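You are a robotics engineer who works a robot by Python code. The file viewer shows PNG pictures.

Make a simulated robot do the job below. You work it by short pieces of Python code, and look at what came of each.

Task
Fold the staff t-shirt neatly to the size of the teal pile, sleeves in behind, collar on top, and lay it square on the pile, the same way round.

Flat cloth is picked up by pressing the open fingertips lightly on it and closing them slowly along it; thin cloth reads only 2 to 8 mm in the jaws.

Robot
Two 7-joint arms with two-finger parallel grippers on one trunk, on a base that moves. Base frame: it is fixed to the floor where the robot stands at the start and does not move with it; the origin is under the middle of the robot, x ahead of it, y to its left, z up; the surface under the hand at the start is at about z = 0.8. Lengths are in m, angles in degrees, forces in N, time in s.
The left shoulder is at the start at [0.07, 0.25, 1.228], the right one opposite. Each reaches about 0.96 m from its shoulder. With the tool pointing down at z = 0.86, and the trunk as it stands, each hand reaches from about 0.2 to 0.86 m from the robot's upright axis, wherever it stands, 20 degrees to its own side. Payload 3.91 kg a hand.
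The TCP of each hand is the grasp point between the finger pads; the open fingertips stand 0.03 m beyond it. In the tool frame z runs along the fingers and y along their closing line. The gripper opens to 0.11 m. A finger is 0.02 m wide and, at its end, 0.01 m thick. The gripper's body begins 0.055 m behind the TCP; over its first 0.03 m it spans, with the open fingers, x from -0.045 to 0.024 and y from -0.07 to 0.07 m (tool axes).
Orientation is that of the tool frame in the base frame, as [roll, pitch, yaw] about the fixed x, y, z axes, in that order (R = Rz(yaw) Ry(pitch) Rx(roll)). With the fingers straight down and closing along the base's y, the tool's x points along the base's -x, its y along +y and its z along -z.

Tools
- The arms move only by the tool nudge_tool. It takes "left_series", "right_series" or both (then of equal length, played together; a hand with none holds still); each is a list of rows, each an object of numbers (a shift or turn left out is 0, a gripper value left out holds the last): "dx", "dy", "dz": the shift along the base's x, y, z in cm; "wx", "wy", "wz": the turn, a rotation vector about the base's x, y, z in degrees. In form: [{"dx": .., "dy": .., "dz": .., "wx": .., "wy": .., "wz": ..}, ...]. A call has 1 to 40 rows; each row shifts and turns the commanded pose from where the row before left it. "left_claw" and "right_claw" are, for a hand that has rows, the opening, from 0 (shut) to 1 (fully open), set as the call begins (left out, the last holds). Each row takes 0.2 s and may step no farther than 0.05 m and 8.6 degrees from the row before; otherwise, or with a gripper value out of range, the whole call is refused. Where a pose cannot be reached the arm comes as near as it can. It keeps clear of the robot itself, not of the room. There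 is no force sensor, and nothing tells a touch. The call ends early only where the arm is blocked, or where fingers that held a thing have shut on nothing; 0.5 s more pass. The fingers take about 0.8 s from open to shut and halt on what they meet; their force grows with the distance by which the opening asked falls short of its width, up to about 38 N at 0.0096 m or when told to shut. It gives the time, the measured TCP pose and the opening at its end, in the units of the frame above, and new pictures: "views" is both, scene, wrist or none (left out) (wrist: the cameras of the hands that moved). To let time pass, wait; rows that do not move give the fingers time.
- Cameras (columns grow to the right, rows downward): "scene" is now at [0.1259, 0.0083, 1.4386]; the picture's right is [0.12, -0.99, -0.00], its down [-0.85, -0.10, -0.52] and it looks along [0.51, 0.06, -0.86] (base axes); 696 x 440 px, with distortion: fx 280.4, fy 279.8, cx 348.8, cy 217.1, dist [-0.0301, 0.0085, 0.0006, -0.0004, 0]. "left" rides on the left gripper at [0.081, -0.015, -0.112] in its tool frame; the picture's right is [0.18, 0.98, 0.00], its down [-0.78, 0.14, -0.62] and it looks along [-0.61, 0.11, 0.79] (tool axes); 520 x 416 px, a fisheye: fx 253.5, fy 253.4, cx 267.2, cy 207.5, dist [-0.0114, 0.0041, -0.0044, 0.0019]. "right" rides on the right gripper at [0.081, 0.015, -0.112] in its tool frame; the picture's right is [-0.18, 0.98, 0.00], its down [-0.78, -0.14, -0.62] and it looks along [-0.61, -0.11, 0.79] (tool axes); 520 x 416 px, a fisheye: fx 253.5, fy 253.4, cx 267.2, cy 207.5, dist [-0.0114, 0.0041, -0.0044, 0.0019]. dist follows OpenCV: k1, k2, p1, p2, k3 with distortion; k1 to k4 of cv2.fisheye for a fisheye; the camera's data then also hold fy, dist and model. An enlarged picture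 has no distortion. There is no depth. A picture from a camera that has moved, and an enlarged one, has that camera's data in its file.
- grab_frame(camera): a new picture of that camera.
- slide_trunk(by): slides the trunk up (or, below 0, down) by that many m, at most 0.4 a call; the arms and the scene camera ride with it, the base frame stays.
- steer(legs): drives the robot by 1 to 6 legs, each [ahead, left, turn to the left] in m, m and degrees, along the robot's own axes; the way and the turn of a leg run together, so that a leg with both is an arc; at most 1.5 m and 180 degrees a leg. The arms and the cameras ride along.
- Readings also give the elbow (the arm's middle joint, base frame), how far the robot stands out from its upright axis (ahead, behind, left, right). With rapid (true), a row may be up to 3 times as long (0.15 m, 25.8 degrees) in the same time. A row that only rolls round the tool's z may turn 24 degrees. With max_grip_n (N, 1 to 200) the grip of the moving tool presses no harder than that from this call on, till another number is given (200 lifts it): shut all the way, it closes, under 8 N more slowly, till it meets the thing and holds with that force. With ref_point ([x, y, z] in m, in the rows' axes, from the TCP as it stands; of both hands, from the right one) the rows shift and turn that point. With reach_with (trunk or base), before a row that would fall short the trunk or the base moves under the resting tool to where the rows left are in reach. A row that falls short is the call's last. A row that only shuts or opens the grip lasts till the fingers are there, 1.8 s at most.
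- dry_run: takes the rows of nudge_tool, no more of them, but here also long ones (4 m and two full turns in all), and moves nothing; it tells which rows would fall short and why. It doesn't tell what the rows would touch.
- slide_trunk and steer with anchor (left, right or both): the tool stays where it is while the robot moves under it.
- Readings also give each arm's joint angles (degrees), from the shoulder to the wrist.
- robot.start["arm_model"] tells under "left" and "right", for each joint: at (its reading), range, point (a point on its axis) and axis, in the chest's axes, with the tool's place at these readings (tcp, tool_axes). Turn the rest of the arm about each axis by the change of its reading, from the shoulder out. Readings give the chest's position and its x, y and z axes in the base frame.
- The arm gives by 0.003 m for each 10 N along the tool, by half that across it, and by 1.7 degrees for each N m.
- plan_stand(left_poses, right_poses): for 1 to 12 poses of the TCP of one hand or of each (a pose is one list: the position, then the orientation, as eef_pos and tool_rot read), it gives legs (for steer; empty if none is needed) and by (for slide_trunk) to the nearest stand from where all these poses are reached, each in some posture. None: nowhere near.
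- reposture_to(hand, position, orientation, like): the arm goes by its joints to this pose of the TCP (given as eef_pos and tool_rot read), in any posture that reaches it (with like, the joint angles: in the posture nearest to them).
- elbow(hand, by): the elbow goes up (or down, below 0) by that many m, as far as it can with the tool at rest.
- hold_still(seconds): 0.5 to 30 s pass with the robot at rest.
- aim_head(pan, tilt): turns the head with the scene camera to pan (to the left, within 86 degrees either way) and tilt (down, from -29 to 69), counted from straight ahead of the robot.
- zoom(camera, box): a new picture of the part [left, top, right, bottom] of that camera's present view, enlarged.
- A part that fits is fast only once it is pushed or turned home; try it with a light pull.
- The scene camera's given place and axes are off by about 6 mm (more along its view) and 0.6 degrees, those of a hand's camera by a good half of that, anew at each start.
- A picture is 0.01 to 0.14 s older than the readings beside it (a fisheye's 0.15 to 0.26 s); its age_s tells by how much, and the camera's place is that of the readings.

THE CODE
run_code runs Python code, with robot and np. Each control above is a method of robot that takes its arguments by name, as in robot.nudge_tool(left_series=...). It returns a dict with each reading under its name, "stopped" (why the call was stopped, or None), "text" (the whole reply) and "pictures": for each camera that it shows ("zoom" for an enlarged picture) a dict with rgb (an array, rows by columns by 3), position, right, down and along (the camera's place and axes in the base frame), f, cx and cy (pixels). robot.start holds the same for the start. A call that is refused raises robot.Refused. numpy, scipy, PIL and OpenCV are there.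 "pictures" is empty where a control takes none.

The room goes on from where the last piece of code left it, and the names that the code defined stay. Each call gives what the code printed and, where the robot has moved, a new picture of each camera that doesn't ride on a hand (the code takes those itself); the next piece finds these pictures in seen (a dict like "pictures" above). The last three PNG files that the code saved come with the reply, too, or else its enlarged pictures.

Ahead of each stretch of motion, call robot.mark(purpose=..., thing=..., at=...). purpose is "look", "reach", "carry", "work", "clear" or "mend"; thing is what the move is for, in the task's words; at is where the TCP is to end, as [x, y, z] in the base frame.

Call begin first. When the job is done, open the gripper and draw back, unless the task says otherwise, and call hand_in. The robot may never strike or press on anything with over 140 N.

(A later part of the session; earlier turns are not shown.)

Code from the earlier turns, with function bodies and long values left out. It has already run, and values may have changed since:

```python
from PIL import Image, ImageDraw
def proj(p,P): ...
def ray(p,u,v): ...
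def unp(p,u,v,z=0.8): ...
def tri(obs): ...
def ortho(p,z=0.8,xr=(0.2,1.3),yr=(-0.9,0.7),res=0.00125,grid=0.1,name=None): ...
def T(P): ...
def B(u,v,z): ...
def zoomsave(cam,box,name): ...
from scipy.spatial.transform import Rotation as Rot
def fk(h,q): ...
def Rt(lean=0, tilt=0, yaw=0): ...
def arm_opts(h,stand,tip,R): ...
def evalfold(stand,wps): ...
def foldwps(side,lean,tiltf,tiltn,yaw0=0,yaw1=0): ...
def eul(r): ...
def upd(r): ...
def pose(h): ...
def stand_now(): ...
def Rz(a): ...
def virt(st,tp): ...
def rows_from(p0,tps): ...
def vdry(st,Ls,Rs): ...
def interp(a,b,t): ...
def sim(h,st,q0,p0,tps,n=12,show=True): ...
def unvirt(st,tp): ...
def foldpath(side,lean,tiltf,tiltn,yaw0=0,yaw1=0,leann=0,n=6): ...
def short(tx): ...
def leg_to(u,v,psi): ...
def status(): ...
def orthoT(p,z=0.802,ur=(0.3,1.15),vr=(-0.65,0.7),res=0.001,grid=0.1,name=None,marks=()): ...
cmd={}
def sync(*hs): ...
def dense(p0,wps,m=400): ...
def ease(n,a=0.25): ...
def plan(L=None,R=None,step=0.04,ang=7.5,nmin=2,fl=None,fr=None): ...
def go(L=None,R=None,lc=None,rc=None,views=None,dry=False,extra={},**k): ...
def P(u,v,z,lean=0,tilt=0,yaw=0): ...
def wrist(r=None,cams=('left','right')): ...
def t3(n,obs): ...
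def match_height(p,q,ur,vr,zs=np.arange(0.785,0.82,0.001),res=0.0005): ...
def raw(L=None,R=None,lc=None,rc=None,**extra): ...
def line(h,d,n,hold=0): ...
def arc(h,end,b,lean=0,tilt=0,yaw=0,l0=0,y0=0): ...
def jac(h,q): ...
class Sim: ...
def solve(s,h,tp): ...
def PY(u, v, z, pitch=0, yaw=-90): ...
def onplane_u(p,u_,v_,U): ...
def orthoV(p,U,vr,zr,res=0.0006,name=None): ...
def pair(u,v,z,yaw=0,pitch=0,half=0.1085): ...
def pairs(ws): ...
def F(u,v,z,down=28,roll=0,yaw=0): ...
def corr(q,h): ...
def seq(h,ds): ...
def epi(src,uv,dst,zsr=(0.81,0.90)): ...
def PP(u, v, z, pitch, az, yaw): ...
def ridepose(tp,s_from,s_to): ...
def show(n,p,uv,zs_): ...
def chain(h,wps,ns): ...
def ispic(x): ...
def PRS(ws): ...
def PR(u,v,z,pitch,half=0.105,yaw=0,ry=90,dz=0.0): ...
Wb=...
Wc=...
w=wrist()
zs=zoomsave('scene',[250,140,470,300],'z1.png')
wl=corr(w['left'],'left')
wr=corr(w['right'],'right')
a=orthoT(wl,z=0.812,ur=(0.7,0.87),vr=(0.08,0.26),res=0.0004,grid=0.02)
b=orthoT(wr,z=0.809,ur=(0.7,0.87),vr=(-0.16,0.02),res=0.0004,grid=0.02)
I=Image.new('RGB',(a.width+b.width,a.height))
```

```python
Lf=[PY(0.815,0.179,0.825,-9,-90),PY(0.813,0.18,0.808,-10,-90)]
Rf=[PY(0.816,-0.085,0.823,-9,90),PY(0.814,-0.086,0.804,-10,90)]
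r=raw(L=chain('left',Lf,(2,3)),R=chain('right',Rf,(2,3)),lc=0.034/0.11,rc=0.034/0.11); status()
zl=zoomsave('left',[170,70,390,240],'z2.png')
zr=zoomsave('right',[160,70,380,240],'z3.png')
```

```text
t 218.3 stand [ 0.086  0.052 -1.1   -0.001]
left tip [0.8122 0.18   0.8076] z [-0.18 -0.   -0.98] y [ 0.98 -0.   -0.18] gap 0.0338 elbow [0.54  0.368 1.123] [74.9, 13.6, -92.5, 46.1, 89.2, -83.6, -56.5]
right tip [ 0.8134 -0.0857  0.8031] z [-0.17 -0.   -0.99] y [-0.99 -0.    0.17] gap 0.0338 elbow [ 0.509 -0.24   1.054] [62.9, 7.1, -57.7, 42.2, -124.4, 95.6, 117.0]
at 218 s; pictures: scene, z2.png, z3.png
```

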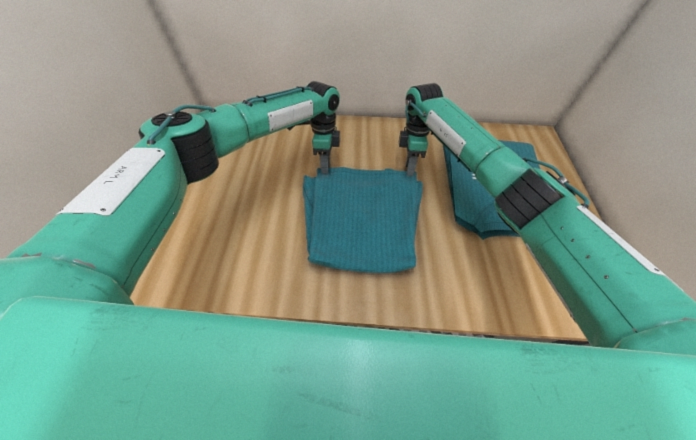

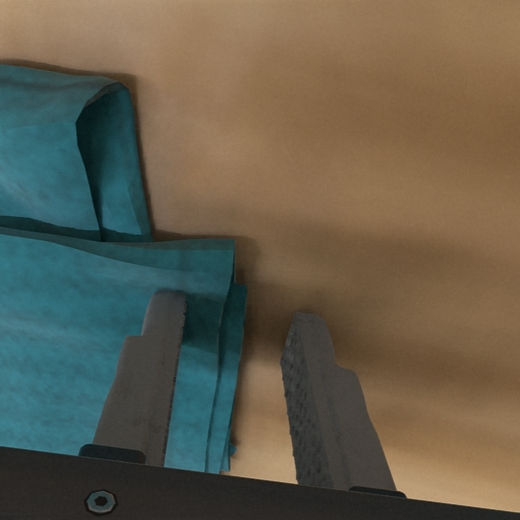

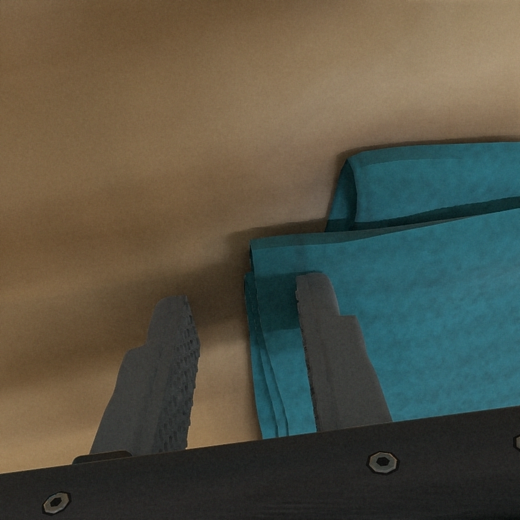

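```python
d=[(-0.002,0,-0.002),(-0.005,0,-0.003),(-0.008,0,-0.003),(-0.009,0,-0.003),(-0.009,0,-0.003),(-0.009,0,-0.003)]
r=raw(L=seq('left',d),R=seq('right',d),lc=0,rc=0,max_grip_n=25); status()
d=[(0,0,0.006),(-0.004,0,0.018),(-0.012,0,0.034),(-0.022,0,0.05)]
r=raw(L=seq('left',d),R=seq('right',d)); status()
zl=zoomsave('left',[120,40,390,260],'z2.png')
zr=zoomsave('right',[160,40,430,260],'z3.png')
```

```text
t 219.8 stand [ 0.086  0.052 -1.1   -0.001]
left tip [0.8018 0.1808 0.8069] z [-0.18 -0.   -0.98] y [ 0.98 -0.   -0.18] gap 0.0033 elbow [0.539 0.378 1.127] [75.3, 15.1, -94.3, 49.4, 90.3, -82.6, -54.6]
right tip [ 0.8039 -0.0857  0.8016] z [-0.17 -0.   -0.98] y [-0.98 -0.01  0.17] gap 0.0025 elbow [ 0.506 -0.246  1.049] [61.8, 8.1, -57.7, 44.8, -124.0, 96.3, 118.0]
t 221.3 stand [ 0.086  0.052 -1.1   -0.001]
left tip [0.7803 0.1804 0.8547] z [-0.17 -0.   -0.99] y [ 0.99 -0.   -0.17] gap 0.0033 elbow [0.535 0.414 1.149] [78.3, 20.5, -92.7, 61.9, 90.1, -85.8, -47.7]
right tip [ 0.782  -0.0868  0.85  ] z [-0.17 -0.   -0.99] y [-0.99 -0.    0.17] gap 0.0022 elbow [ 0.5   -0.28   1.049] [61.4, 13.0, -56.4, 58.2, -121.9, 103.2, 124.6]
at 223 s; pictures: scene, z2.png, z3.png
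```

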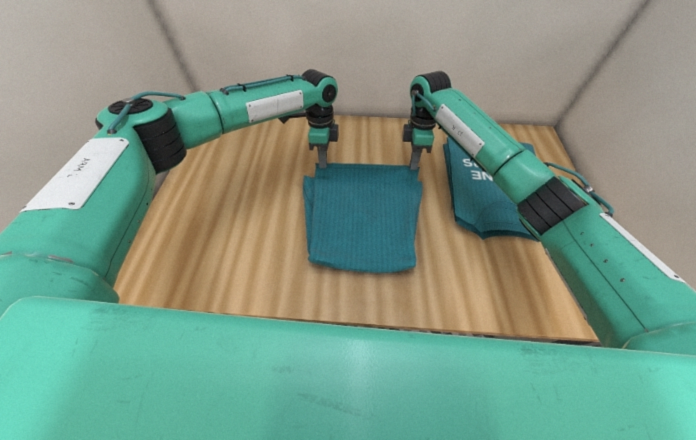

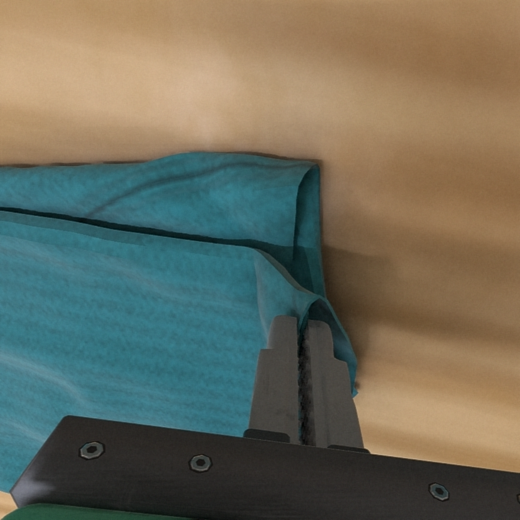

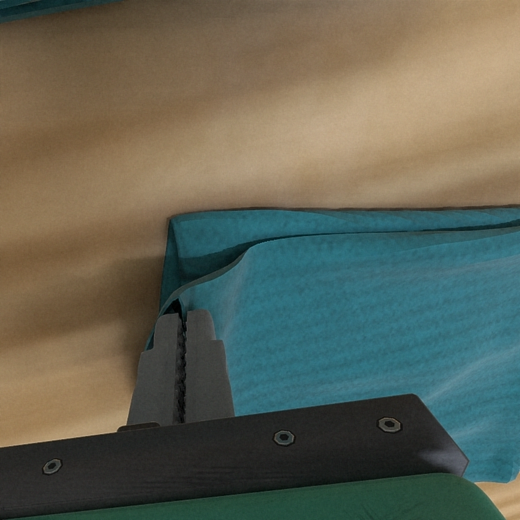

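```python
vc=(cmd['left'][0][1]+cmd['right'][0][1])/2; hf=(cmd['left'][0][1]-cmd['right'][0][1])/2
Wd=PRS([(0.72,vc,0.885,-3,hf,0,90,0.002),(0.60,vc,0.895,8,hf,0,90,0.002),(0.47,vc,0.86,16,hf,0,90,0.002),(0.405,vc,0.813,18,hf,0,90,0.002)])
S=Sim(); S.move('hem back',**Wd)
robot.mark(purpose='mend',thing='hem of the staff t-shirt',at=B(0.396,0.18,0.843).tolist())
r=go(**Wd,step=0.036); status()
zs=zoomsave('scene',[240,150,480,340],'z1.png')
orthoT(zs,z=0.815,ur=(0.36,0.88),vr=(-0.2,0.3),res=0.0006,grid=0.05,name='o1.png')
```

```text
hem back [ 0.09  0.05 -1.1  -0.  ]
    l [  65   38 -113  141   30  -90   22] tip [0.4  0.18 0.82] elb [0.45 0.53 1.08] vext 0.545 err 0.0
    r [  25   40  -73  140 -161  102  169] tip [ 0.4  -0.09  0.81] elb [ 0.28 -0.44  0.94] vext -0.445 err 0.0
t 227.1 stand [ 0.086  0.052 -1.1   -0.001]
left tip [0.4026 0.1795 0.8149] z [ 0.3   0.   -0.95] y [ 0.95 -0.    0.3 ] gap 0.0033 elbow [0.457 0.524 1.08 ] [64.7, 37.6, -113.9, 141.6, 30.0, -90.6, 22.8]
right tip [ 0.4038 -0.0869  0.8107] z [ 0.31  0.   -0.95] y [-0.95 -0.   -0.31] gap 0.0019 elbow [ 0.3   -0.449  0.952] [28.4, 40.9, -77.1, 140.6, -161.1, 101.3, 172.5]
at 228 s; pictures: scene, z1.png, o1.png
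```

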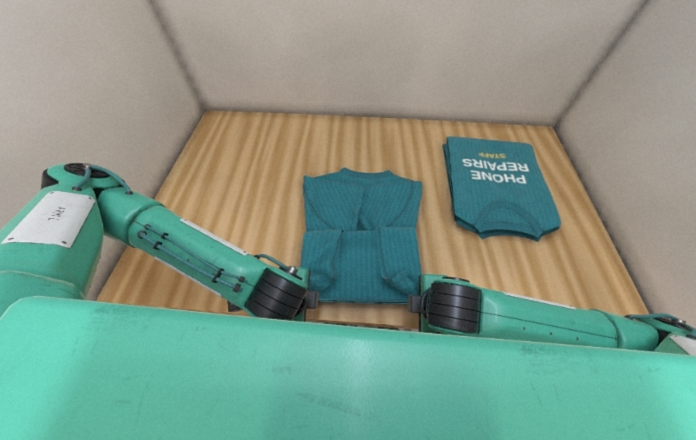

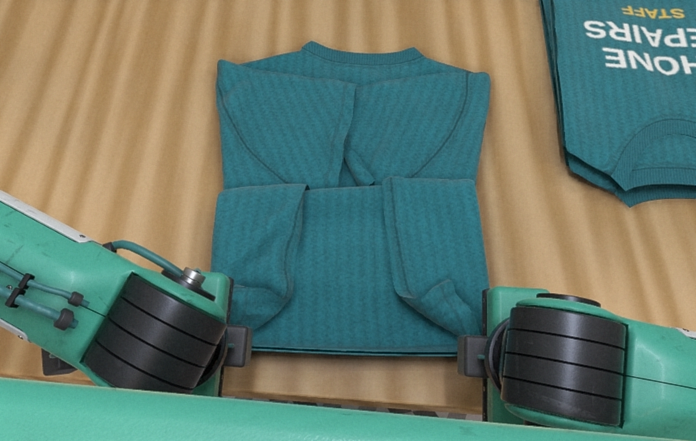

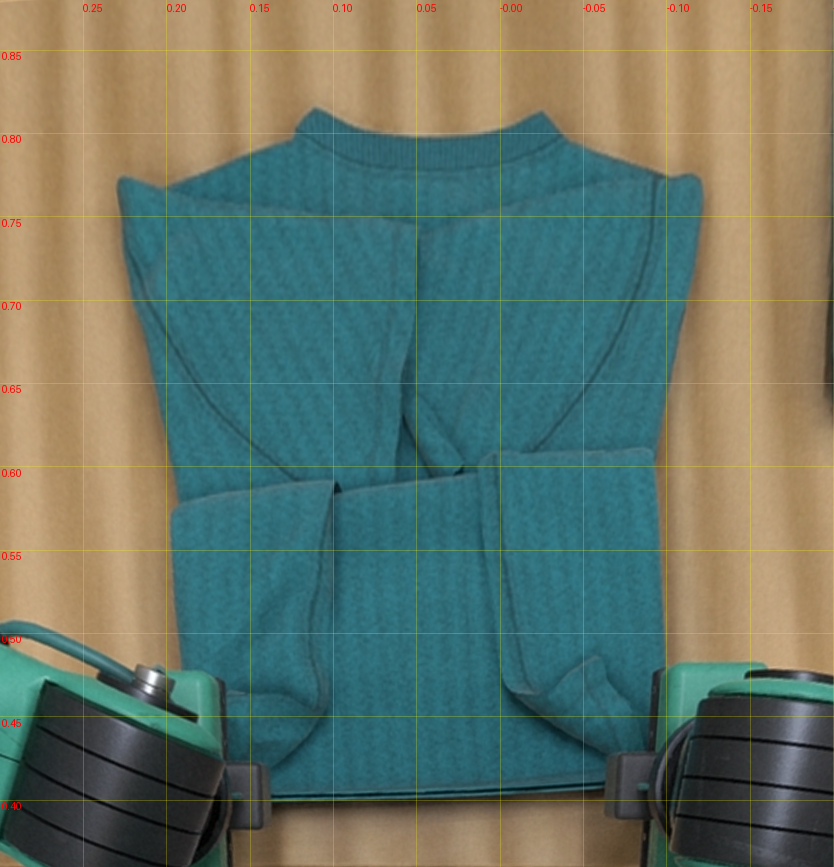

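```python
robot.mark(purpose='mend',thing='left sleeve of the staff t-shirt',at=B(0.71,0.065,0.89).tolist())
Lg=[PY(0.41,0.18,0.865,14,-90),PP(0.56,0.14,0.885,6,0,-55),PP(0.71,0.068,0.855,0,0,0)]
Rg=[PY(0.412,-0.087,0.862,14,90),PP(0.56,-0.11,0.895,6,0,125),PP(0.71,-0.13,0.89,0,0,180)]
S=Sim(); S.move('g',L=Lg,R=Rg)
r=raw(L=line('left',(0,0,0.003),2),R=line('right',(0.001,0,0.003),2),lc=0.034/0.11,rc=0.034/0.11)
r=go(L=Lg,R=Rg,step=0.04,ang=8.4); status()
w=wrist()
zs=zoomsave('scene',[240,150,480,340],'z1.png')
```

```text
g [ 0.09  0.05 -1.1  -0.  ]
    l [ 70  16 -84  79  72 -87  63] tip [0.71 0.07 0.86] elb [0.53 0.39 1.1 ] vext 0.535 err 0.0
    r [  65   32  -70   89 -111   95   50] tip [ 0.71 -0.13  0.89] elb [ 0.46 -0.4   1.09] vext -0.449 err 0.0
DRY 18 left hand would fall short: row 2, 3 (row 2: joint 4 at its end (1 is at the shoulder); short by 0.005 m and 0.0 degrees; another posture of the arm reaches the last pose; with reach_with the robot looks for a place from which the rows are in reach)
t 228.5 stand [ 0.086  0.052 -1.1   -0.001]
left tip [0.4033 0.1801 0.8179] z [ 0.31  0.   -0.95] y [ 0.95 -0.    0.31] gap 0.0343 elbow [0.457 0.525 1.081] [64.9, 37.7, -113.7, 142.0, 30.0, -91.0, 22.9]
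right tip [ 0.4048 -0.0873  0.8132] z [ 0.31  0.   -0.95] y [-0.95 -0.   -0.31] gap 0.0339 elbow [ 0.301 -0.449  0.953] [28.6, 40.8, -76.7, 140.9, -160.6, 101.6, 172.4]
at 228 s; pictures: scene, left.png, right.png, z1.png
```

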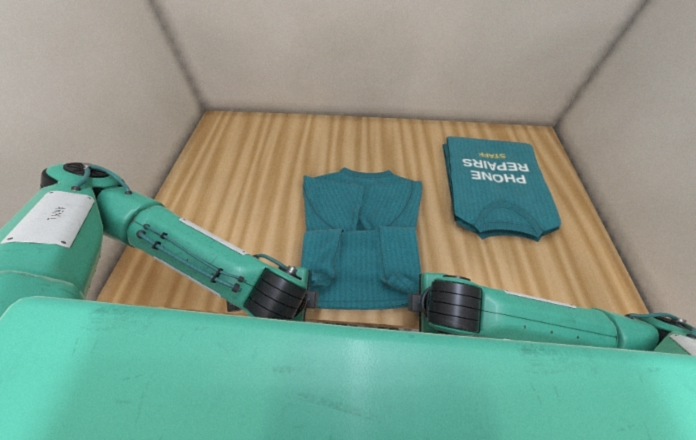

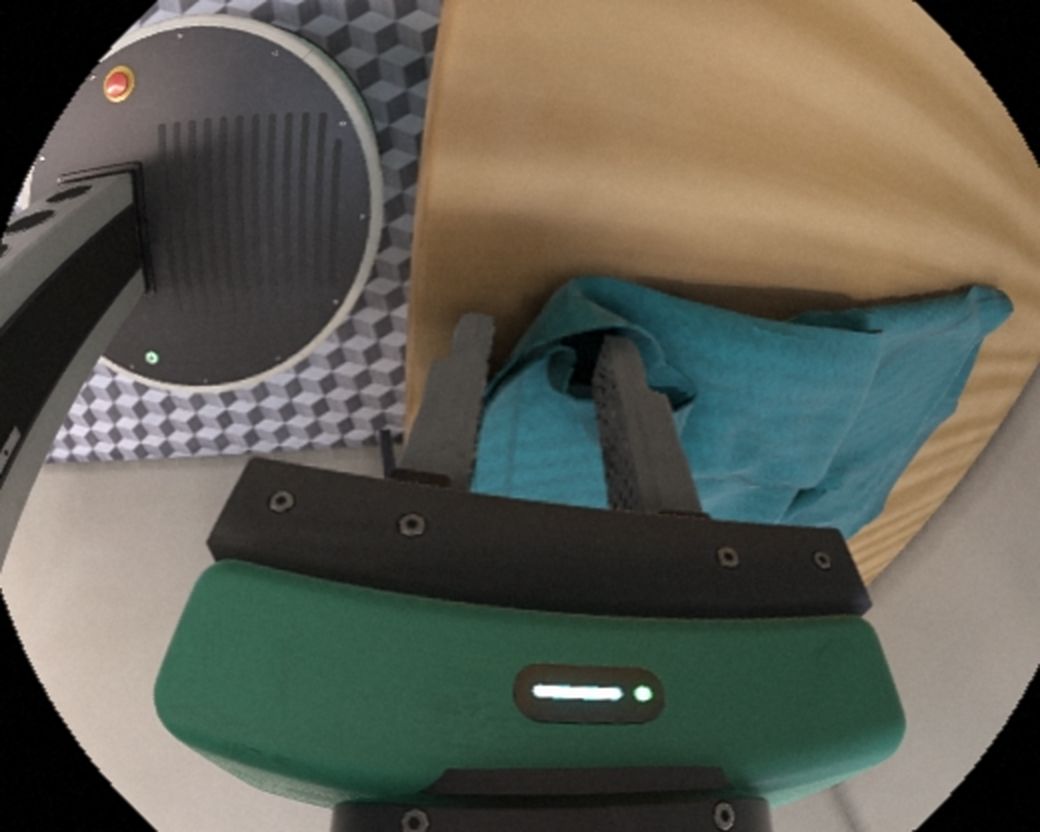

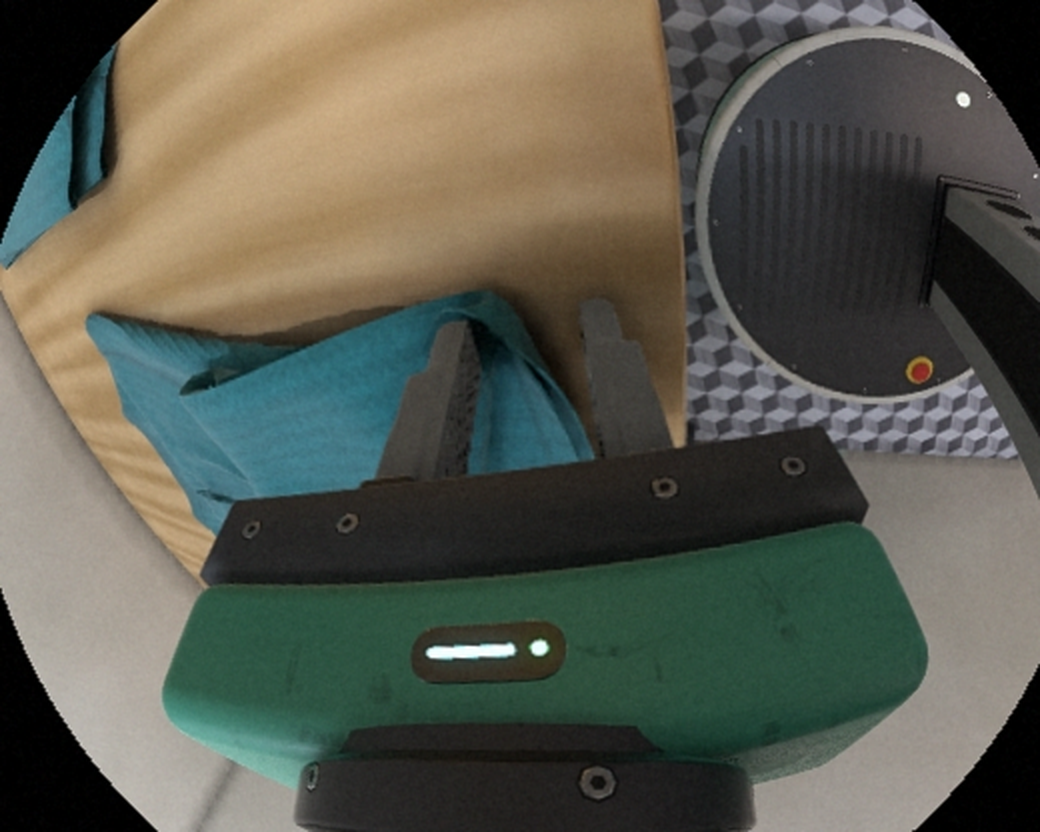

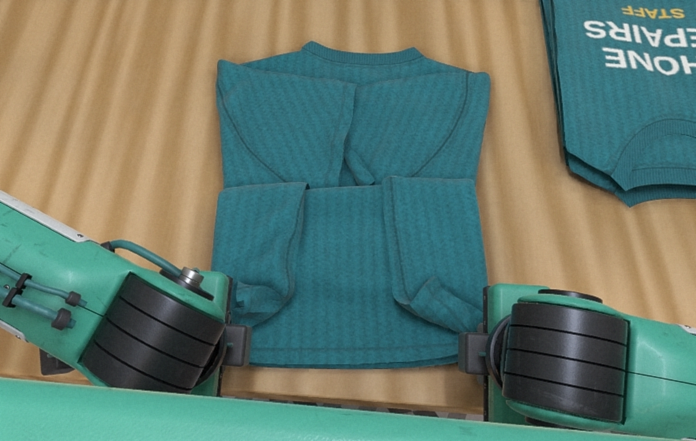

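```python
Lg=[PY(0.403,0.174,0.838,11,-90),PY(0.415,0.165,0.868,4,-90),PP(0.56,0.13,0.885,3,0,-55),PP(0.71,0.068,0.855,0,0,0)]
Rg=[PY(0.404,-0.084,0.835,12,90),PY(0.417,-0.082,0.866,8,94),PP(0.56,-0.11,0.895,6,0,128),PP(0.71,-0.13,0.89,0,0,180)]
S=Sim(); S.move('g',L=Lg,R=Rg,n=30)
r=go(L=Lg,R=Rg,step=0.04,ang=8.4); status()
w=wrist()
zs=zoomsave('scene',[240,150,480,340],'z1.png')
```

```text
g [ 0.09  0.05 -1.1  -0.  ]
    l [ 72  17 -86  79  73 -86  63] tip [0.71 0.07 0.86] elb [0.53 0.39 1.11] vext 0.527 err 0.0
    r [  64   32  -70   89 -111   95   50] tip [ 0.71 -0.13  0.89] elb [ 0.46 -0.4   1.08] vext -0.446 err 0.0
t 232.6 stand [ 0.086  0.052 -1.1   -0.002]
left tip [0.7089 0.0674 0.8544] z [-0.  0. -1.] y [0. 1. 0.] gap 0.0343 elbow [0.529 0.393 1.104] [71.3, 17.3, -84.8, 81.2, 72.4, -86.8, 64.6]
right tip [ 0.7089 -0.1314  0.8888] z [-0.    0.01 -1.  ] y [ 0.   -1.   -0.01] gap 0.0339 elbow [ 0.462 -0.411  1.091] [65.6, 33.6, -71.5, 90.7, -110.0, 94.1, 51.8]
at 233 s; pictures: scene, left.png, right.png, z1.png
```

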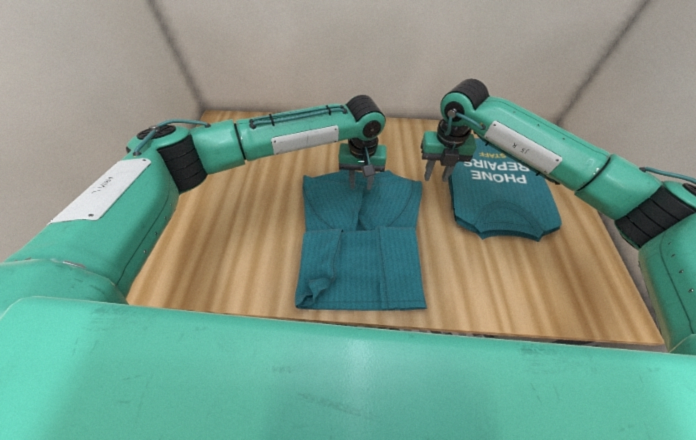

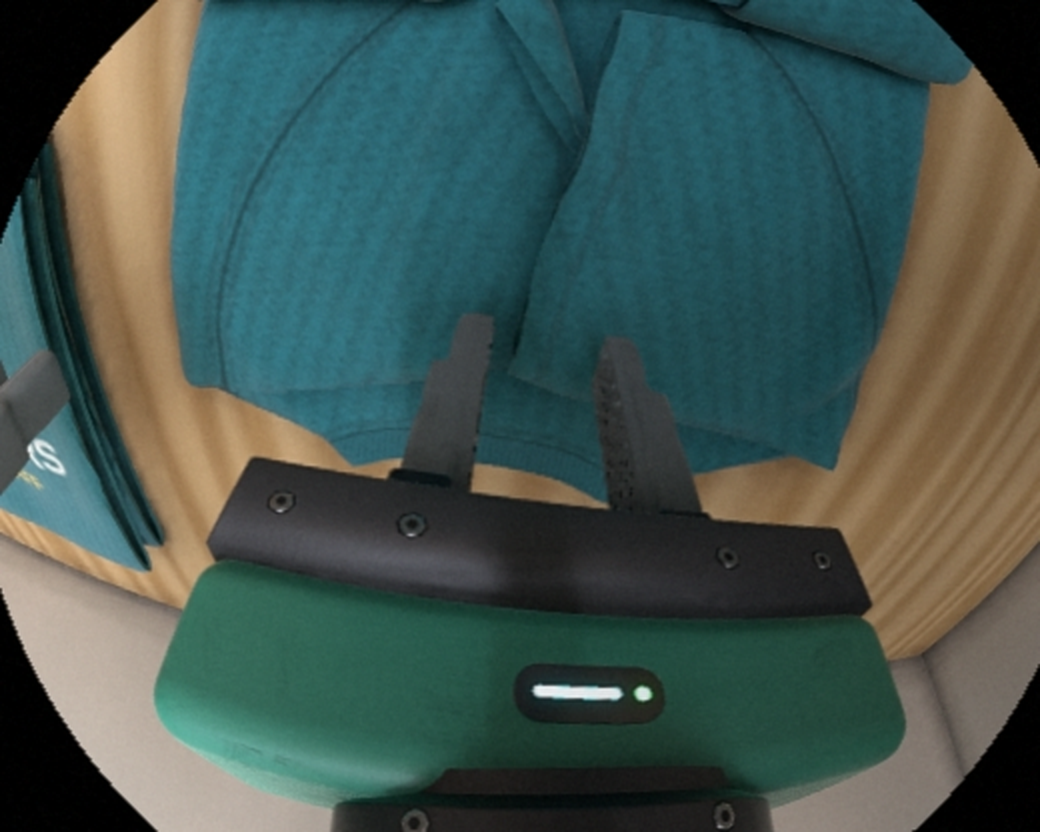

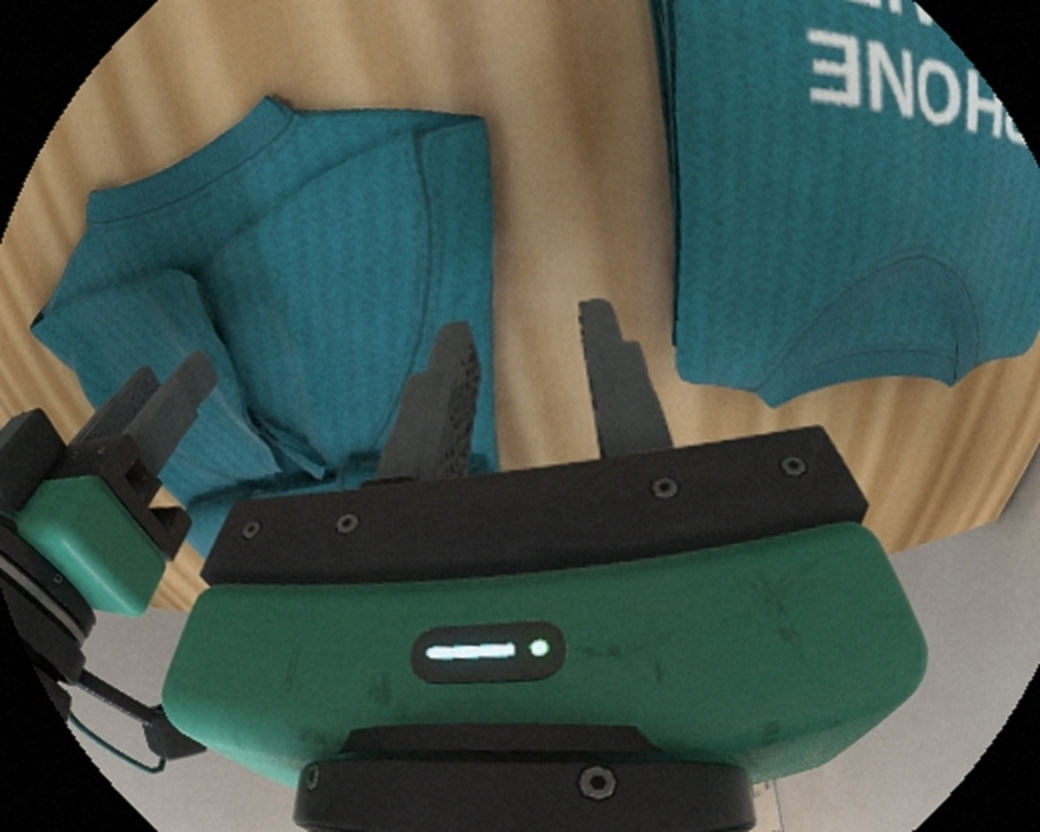

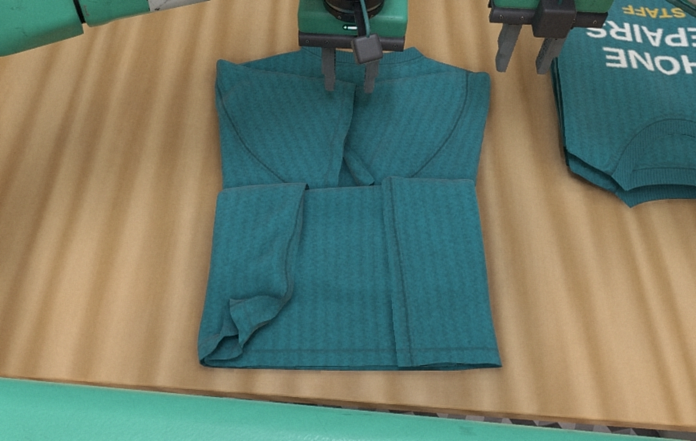

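```python
wl=corr(w['left'],'left'); wr=corr(w['right'],'right')
t3('tip2 l-r',[(wl,510/2,371/2),(wr,188/2,272/2)]); t3('tip2 l-s',[(wl,510/2,371/2),(zs,356,84)])
t3('collar R l-r',[(wl,352/2,466/2),(wr,268/2,95/2)]); t3('collar R l-s',[(wl,352/2,466/2),(zs,414,46)])
t3('cuff low l-r',[(wl,622/2,12/2),(wr,282/2,470/2)])
t3('foldback l-r',[(wl,497/2,3/2),(wr,322/2,478/2)])
t3('sh R l-r',[(wl,190/2,385/2),(wr,486/2,118/2)])
t3('sh L l-r',[(wl,835/2,468/2),(wr,31/2,328/2)])
orthoT(wl,z=0.812,ur=(0.55,0.85),vr=(-0.16,0.26),res=0.0005,grid=0.02,name='o2.png')
zr=zoomsave('right',[60,100,190,250],'z3.png')
orthoT(zs,z=0.81,ur=(0.36,0.88),vr=(-0.2,0.3),res=0.0006,grid=0.05,name='o1.png')
```

```text
tip2 l-r [0.7459 0.0568 0.8082] [0.0058 0.0058]
tip2 l-s [0.7346 0.0537 0.8297] [0.006 0.006]
collar R l-r [ 0.819  -0.0216  0.8038] [0.01 0.01]
collar R l-s [ 0.8748 -0.0329  0.7559] [0.003 0.003]
cuff low l-r [0.5906 0.0723 0.7981] [0.0052 0.0052]
foldback l-r [0.5977 0.0282 0.8166] [0.0067 0.0067]
sh R l-r [ 0.779  -0.1178  0.8066] [0.011 0.011]
sh L l-r [0.7615 0.2313 0.8212] [0.0097 0.0097]
at 233 s; pictures: o2.png, z3.png, o1.png
```

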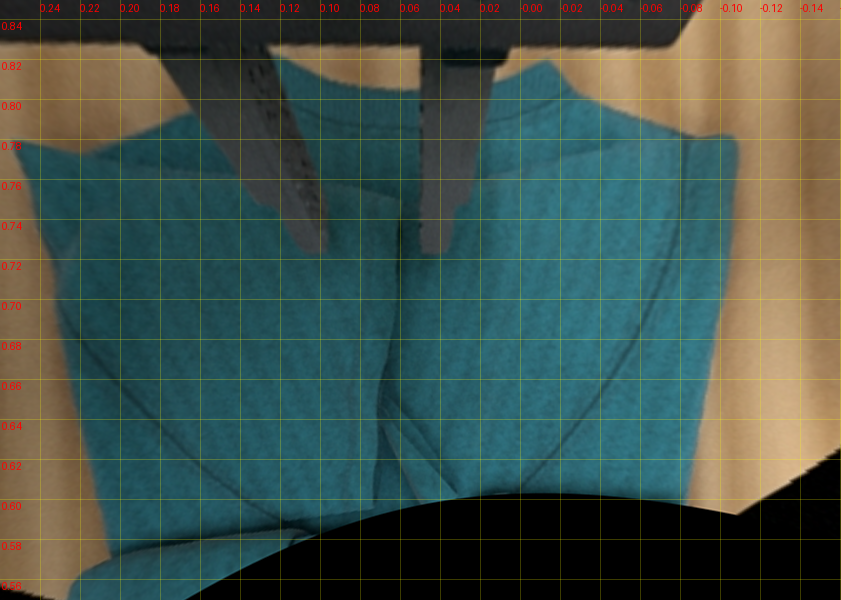

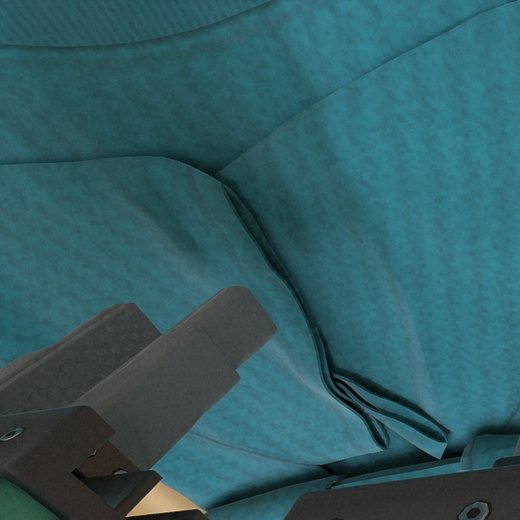

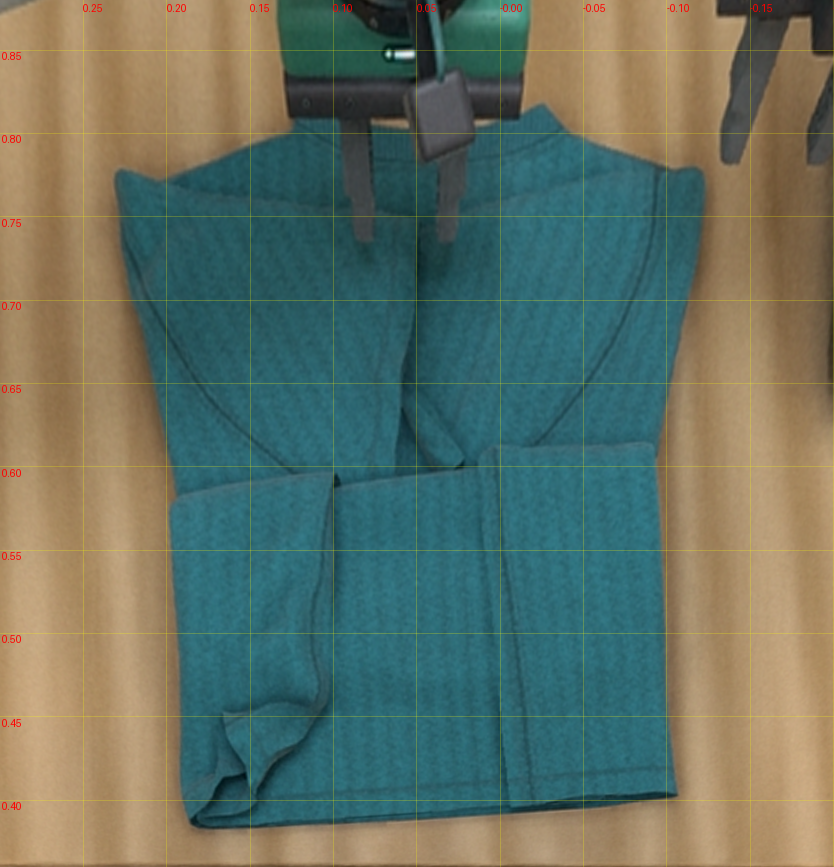

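```python
r=raw(L=chain('left',[PP(0.71,0.071,0.825,0,0,0),PP(0.71,0.072,0.8105,0,0,0)],(2,2))); status()
za=zoomsave('left',[170,70,390,240],'z1.png')
d=[(0,0.002,-0.0005),(0,0.004,-0.0005),(0,0.006,-0.0005),(0,0.007,-0.0005),(0,0.007,-0.0005)]
r=raw(L=seq('left',d),lc=0,max_grip_n=20); status()
d=[(0,0.002,0.008),(0,0.008,0.022),(0,0.018,0.04)]
r=raw(L=seq('left',d)); status()
zl=zoomsave('left',[120,20,420,260],'z2.png')
zr=zoomsave('right',[0,40,260,300],'z3.png')
```

```text
t 233.9 stand [ 0.086  0.052 -1.1   -0.002]
left tip [0.7083 0.0718 0.8104] z [-0.  0. -1.] y [0. 1. 0.] gap 0.0343 elbow [0.524 0.391 1.086] [68.7, 17.0, -87.0, 78.6, 70.5, -82.9, 63.3]
right tip [ 0.7088 -0.1314  0.8888] z [-0.    0.01 -1.  ] y [ 0.   -1.   -0.01] gap 0.0339 elbow [ 0.461 -0.412  1.09 ] [65.6, 33.6, -71.5, 90.7, -110.0, 94.1, 51.9]
t 235.5 stand [ 0.086  0.052 -1.1   -0.002]
left tip [0.7082 0.079  0.8102] z [-0.    0.01 -1.  ] y [0.   1.   0.01] gap 0.0024 elbow [0.522 0.397 1.086] [68.6, 17.9, -87.0, 79.3, 70.4, -83.0, 63.1]
right tip [ 0.7088 -0.1314  0.8888] z [-0.    0.01 -1.  ] y [ 0.   -1.   -0.01] gap 0.0339 elbow [ 0.461 -0.412  1.09 ] [65.6, 33.6, -71.5, 90.7, -110.0, 94.1, 51.9]
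t 236.6 stand [ 0.086  0.052 -1.1   -0.002]
left tip [0.7084 0.0968 0.8504] z [-0.  0. -1.] y [ 0.  1. -0.] gap 0.0025 elbow [0.522 0.419 1.103] [70.8, 21.1, -84.7, 83.6, 72.4, -86.2, 63.2]
right tip [ 0.7087 -0.1312  0.8889] z [-0.    0.01 -1.  ] y [ 0.   -1.   -0.01] gap 0.0339 elbow [ 0.461 -0.412  1.09 ] [65.6, 33.6, -71.5, 90.7, -110.0, 94.1, 51.9]
at 237 s; pictures: scene, z1.png, z2.png, z3.png
```

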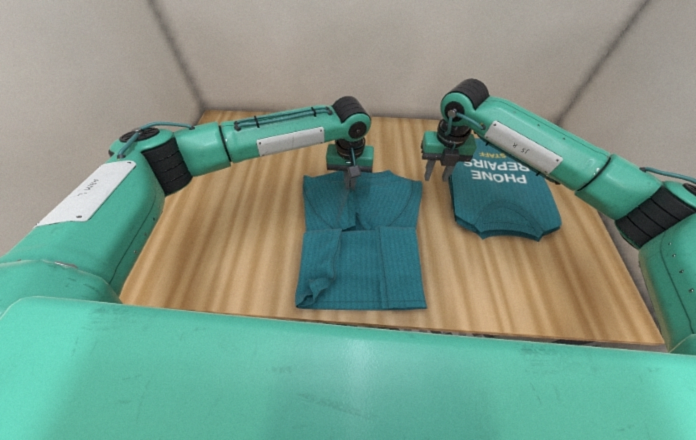

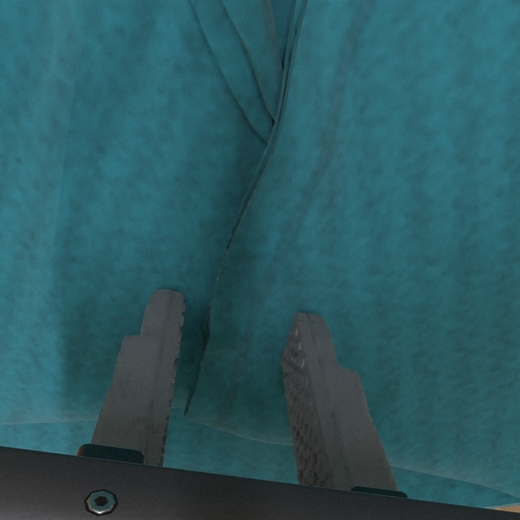

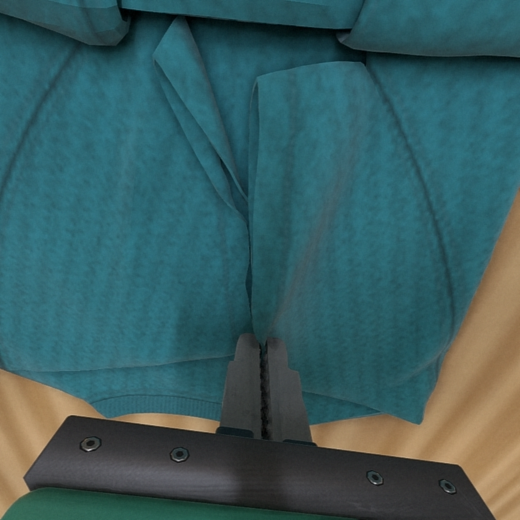

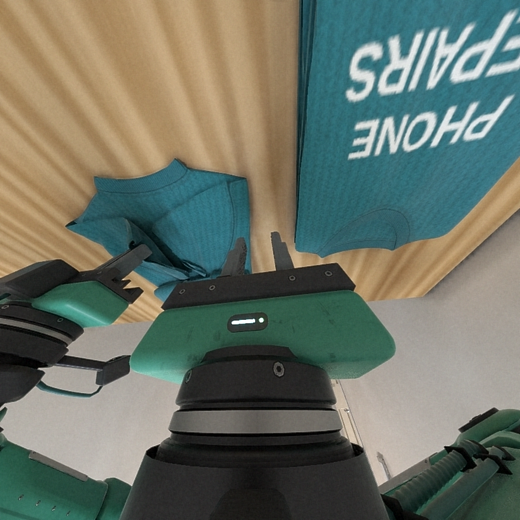

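```python
def PT(u,v,z,tilt,yaw,pitch=0):
    # vertical with yaw, fingers then tilted toward +v by tilt and forward by pitch
    R=Rot.from_euler('y',-pitch,degrees=True).as_matrix()@Rot.from_euler('x',tilt,degrees=True).as_matrix()@Rt(0,0,yaw)
    return (np.array([u,v,z],float),R)
Lh=[PT(0.69,0.15,0.875,-18,0),PT(0.66,0.21,0.872,-38,0)]
Rh=[PT(0.712,-0.03,0.885,0,180),PT(0.715,0.06,0.865,0,180)]
S=Sim(); S.move('h',L=Lh,R=Rh); S.move('i',R=[PT(0.715,0.085,0.805,0,180)]); S.move('j',R=[PT(0.67,0.15,0.815,25,180)])
go(L=Lh,R=Rh,dry=True)
```

```text
h [ 0.09  0.05 -1.1  -0.  ]
    l [ 54  50 -67  98  97 -62  36] tip [0.66 0.21 0.87] elb [0.38 0.59 1.07] vext 0.592 err 0.0
    r [  67    9  -76   74 -115   93   60] tip [0.72 0.06 0.86] elb [ 0.51 -0.25  1.08] vext -0.397 err 0.0
i [ 0.09  0.05 -1.1  -0.  ]
    l [ 54  50 -67  98  97 -62  36] tip [0.66 0.21 0.87] elb [0.38 0.59 1.07] vext 0.592 err 0.0
    r [  63    5  -78   66 -118   87   58] tip [0.72 0.08 0.8 ] elb [ 0.51 -0.22  1.05] vext -0.249 err 0.0
j [ 0.09  0.05 -1.1  -0.  ]
    l [ 54  50 -67  98  97 -62  36] tip [0.66 0.21 0.87] elb [0.38 0.59 1.07] vext 0.592 err 0.0
    r [  54   10  -70   79 -114   72   59] tip [0.67 0.15 0.82] elb [ 0.47 -0.26  1.  ] vext -0.256 err 0.0
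DRY 7 every row is in reach
at 237 s; pictures: scene
```

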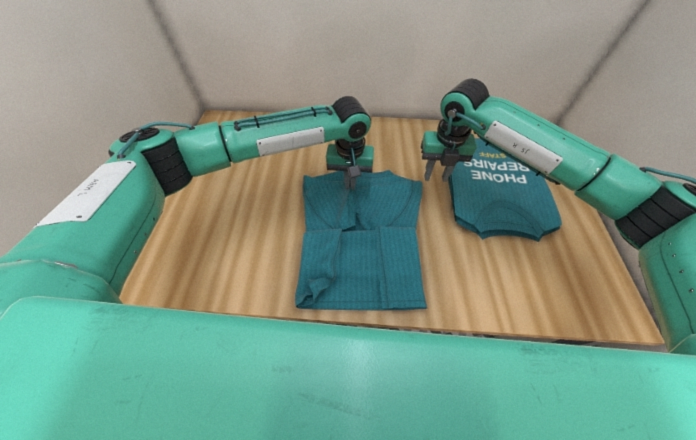

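```python
for t,p,y,v in [(-25,-12,0,0.205),(-25,-20,0,0.205),(-20,-10,-40,0.21),(-15,-10,-50,0.21),(-25,-15,-30,0.21)]:
    S=Sim(); S.move(str((t,p,y,v)),L=[PT(0.69,0.15,0.875,t/2,y/2,p/2),PT(0.66,v,0.872,t,y,p)])
```

```text
(-25, -12, 0, 0.205) [ 0.09  0.05 -1.1  -0.  ]
    l [ 61  43 -72  91  95 -78  46] tip [0.66 0.2  0.87] elb [0.43 0.55 1.08] vext 0.553 err 0.0
    r [  66   33  -72   89 -110   94   51] tip [ 0.71 -0.13  0.89] elb [ 0.46 -0.41  1.09] vext -0.407 err 0.0
(-25, -20, 0, 0.205) [ 0.09  0.05 -1.1  -0.  ]
    l [ 61  40 -71  85 100 -85  45] tip [0.66 0.2  0.87] elb [0.45 0.54 1.08] vext 0.536 err 0.0
    r [  66   33  -72   89 -110   94   51] tip [ 0.71 -0.13  0.89] elb [ 0.46 -0.41  1.09] vext -0.407 err 0.0
(-20, -10, -40, 0.21) [ 0.09  0.05 -1.1  -0.  ]
    l [ 64  43 -76  93  92 -79   8] tip [0.66 0.21 0.87] elb [0.44 0.55 1.1 ] vext 0.553 err 0.0
    r [  66   33  -72   89 -110   94   51] tip [ 0.71 -0.13  0.89] elb [ 0.46 -0.41  1.09] vext -0.407 err 0.0
(-15, -10, -50, 0.21) [ 0.09  0.05 -1.1  -0.  ]
    l [ 67  41 -79  93  90 -81   1] tip [0.66 0.21 0.87] elb [0.45 0.54 1.11] vext 0.544 err 0.0
    r [  66   33  -72   89 -110   94   51] tip [ 0.71 -0.13  0.89] elb [ 0.46 -0.41  1.09] vext -0.407 err 0.0
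(-25, -15, -30, 0.21) [ 0.09  0.05 -1.1  -0.  ]
    l [ 62  42 -72  89  98 -80  15] tip [0.66 0.21 0.87] elb [0.44 0.55 1.09] vext 0.55 err 0.0
    r [  66   33  -72   89 -110   94   51] tip [ 0.71 -0.13  0.89] elb [ 0.46 -0.41  1.09] vext -0.407 err 0.0
at 237 s; pictures: none, as the robot has not moved
```

```python
Lh=[PT(0.69,0.15,0.875,-13,0,-10),PT(0.66,0.208,0.872,-25,0,-20)]
Rh=[PT(0.712,-0.05,0.885,0,180),PT(0.712,0.055,0.862,3,180,3)]
robot.mark(purpose='mend',thing='right sleeve of the staff t-shirt',at=B(0.712,0.055,0.89).tolist())
r=go(L=Lh,R=Rh,step=0.03); status()
w=wrist()
zs=zoomsave('scene',[270,140,450,270],'z1.png')
```

```text
t 239.5 stand [ 0.086  0.052 -1.1   -0.001]
left tip [0.6585 0.208  0.8716] z [-0.32 -0.42 -0.85] y [-0.14  0.91 -0.4 ] gap 0.0025 elbow [0.444 0.542 1.081] [61.2, 40.9, -70.9, 86.9, 100.2, -84.6, 46.0]
right tip [0.7111 0.0548 0.8609] z [ 0.05  0.05 -1.  ] y [ 0.   -1.   -0.05] gap 0.0339 elbow [ 0.508 -0.277  1.066] [65.2, 12.9, -75.4, 80.6, -116.7, 89.8, 62.4]
at 240 s; pictures: scene, left.png, right.png, z1.png
```

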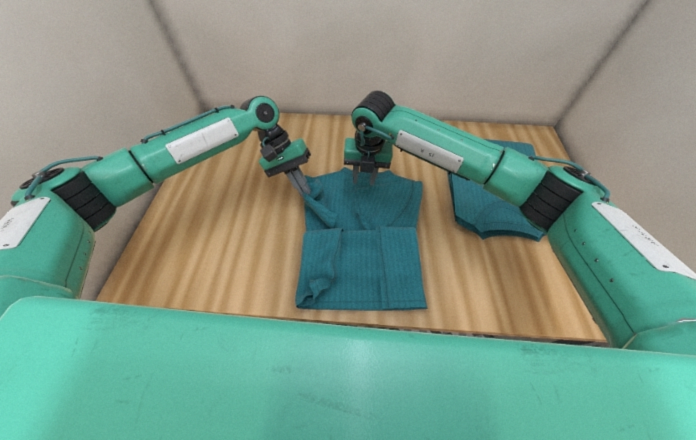

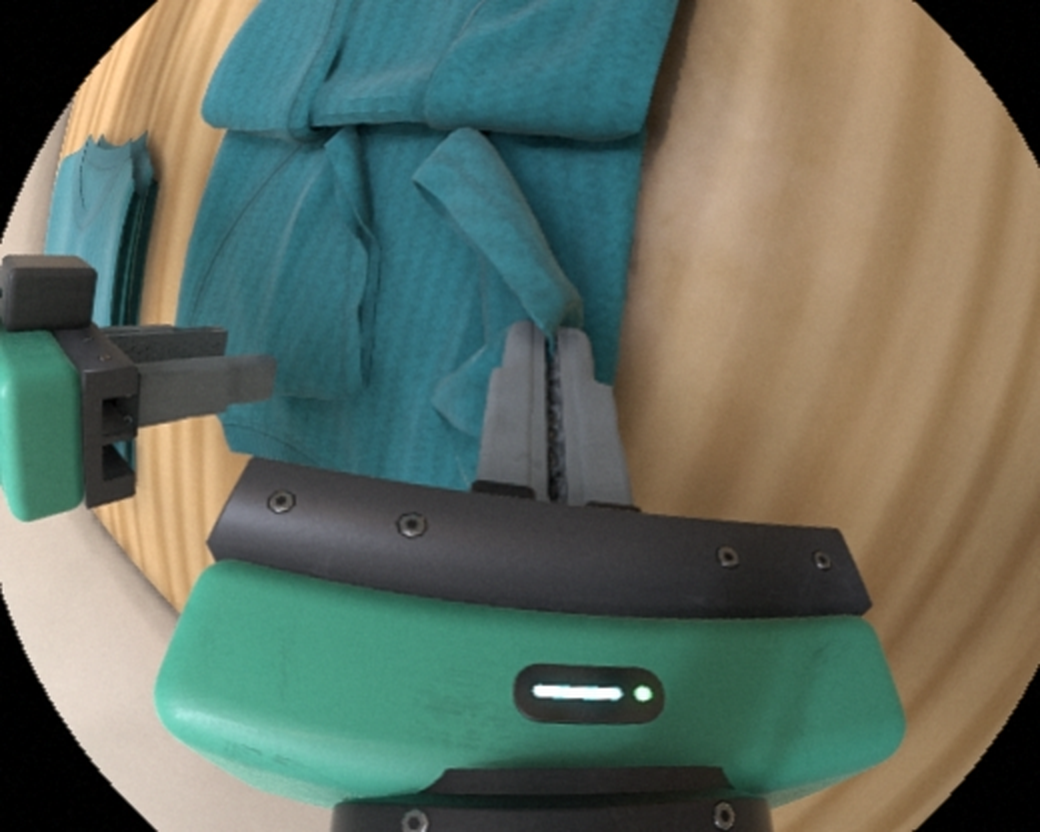

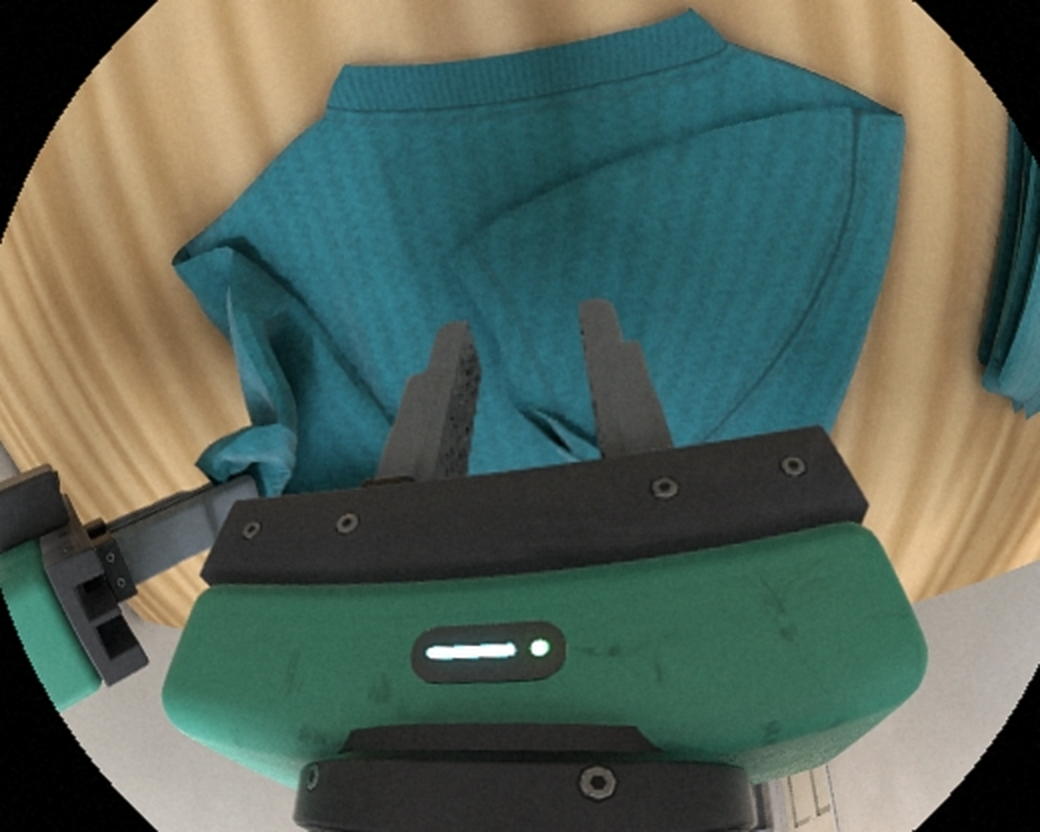

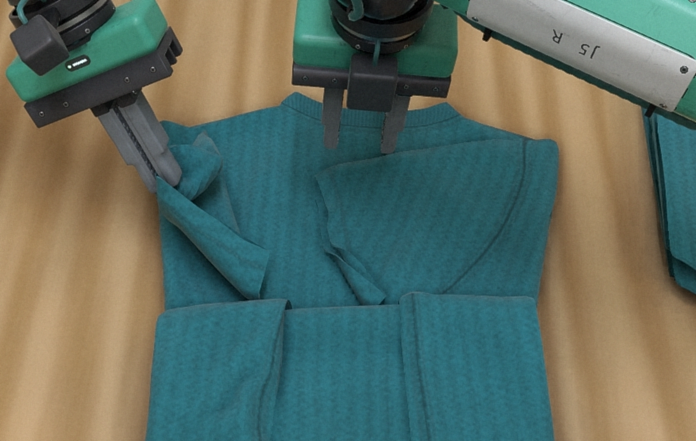

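```python
wl=corr(w['left'],'left'); wr=corr(w['right'],'right')
orthoT(wr,z=0.803,ur=(0.6,0.85),vr=(-0.16,0.26),res=0.0005,grid=0.02,name='o2.png')
orthoT(zs,z=0.808,ur=(0.55,0.85),vr=(-0.16,0.26),res=0.0005,grid=0.02,name='o1.png')
zl=zoomsave('left',[120,50,260,220],'z2.png')
t3('tip1 l-s',[(wl,352/2,402/2),(zs,316,176)]); t3('tip1 r-s',[(wr,447/2,258/2),(zs,316,176)])
```

```text
tip1 l-s [0.7422 0.0856 0.7934] [0.0041 0.0041]
tip1 r-s [0.7248 0.0869 0.8092] [0.0009 0.0009]
at 240 s; pictures: o2.png, o1.png, z2.png
```

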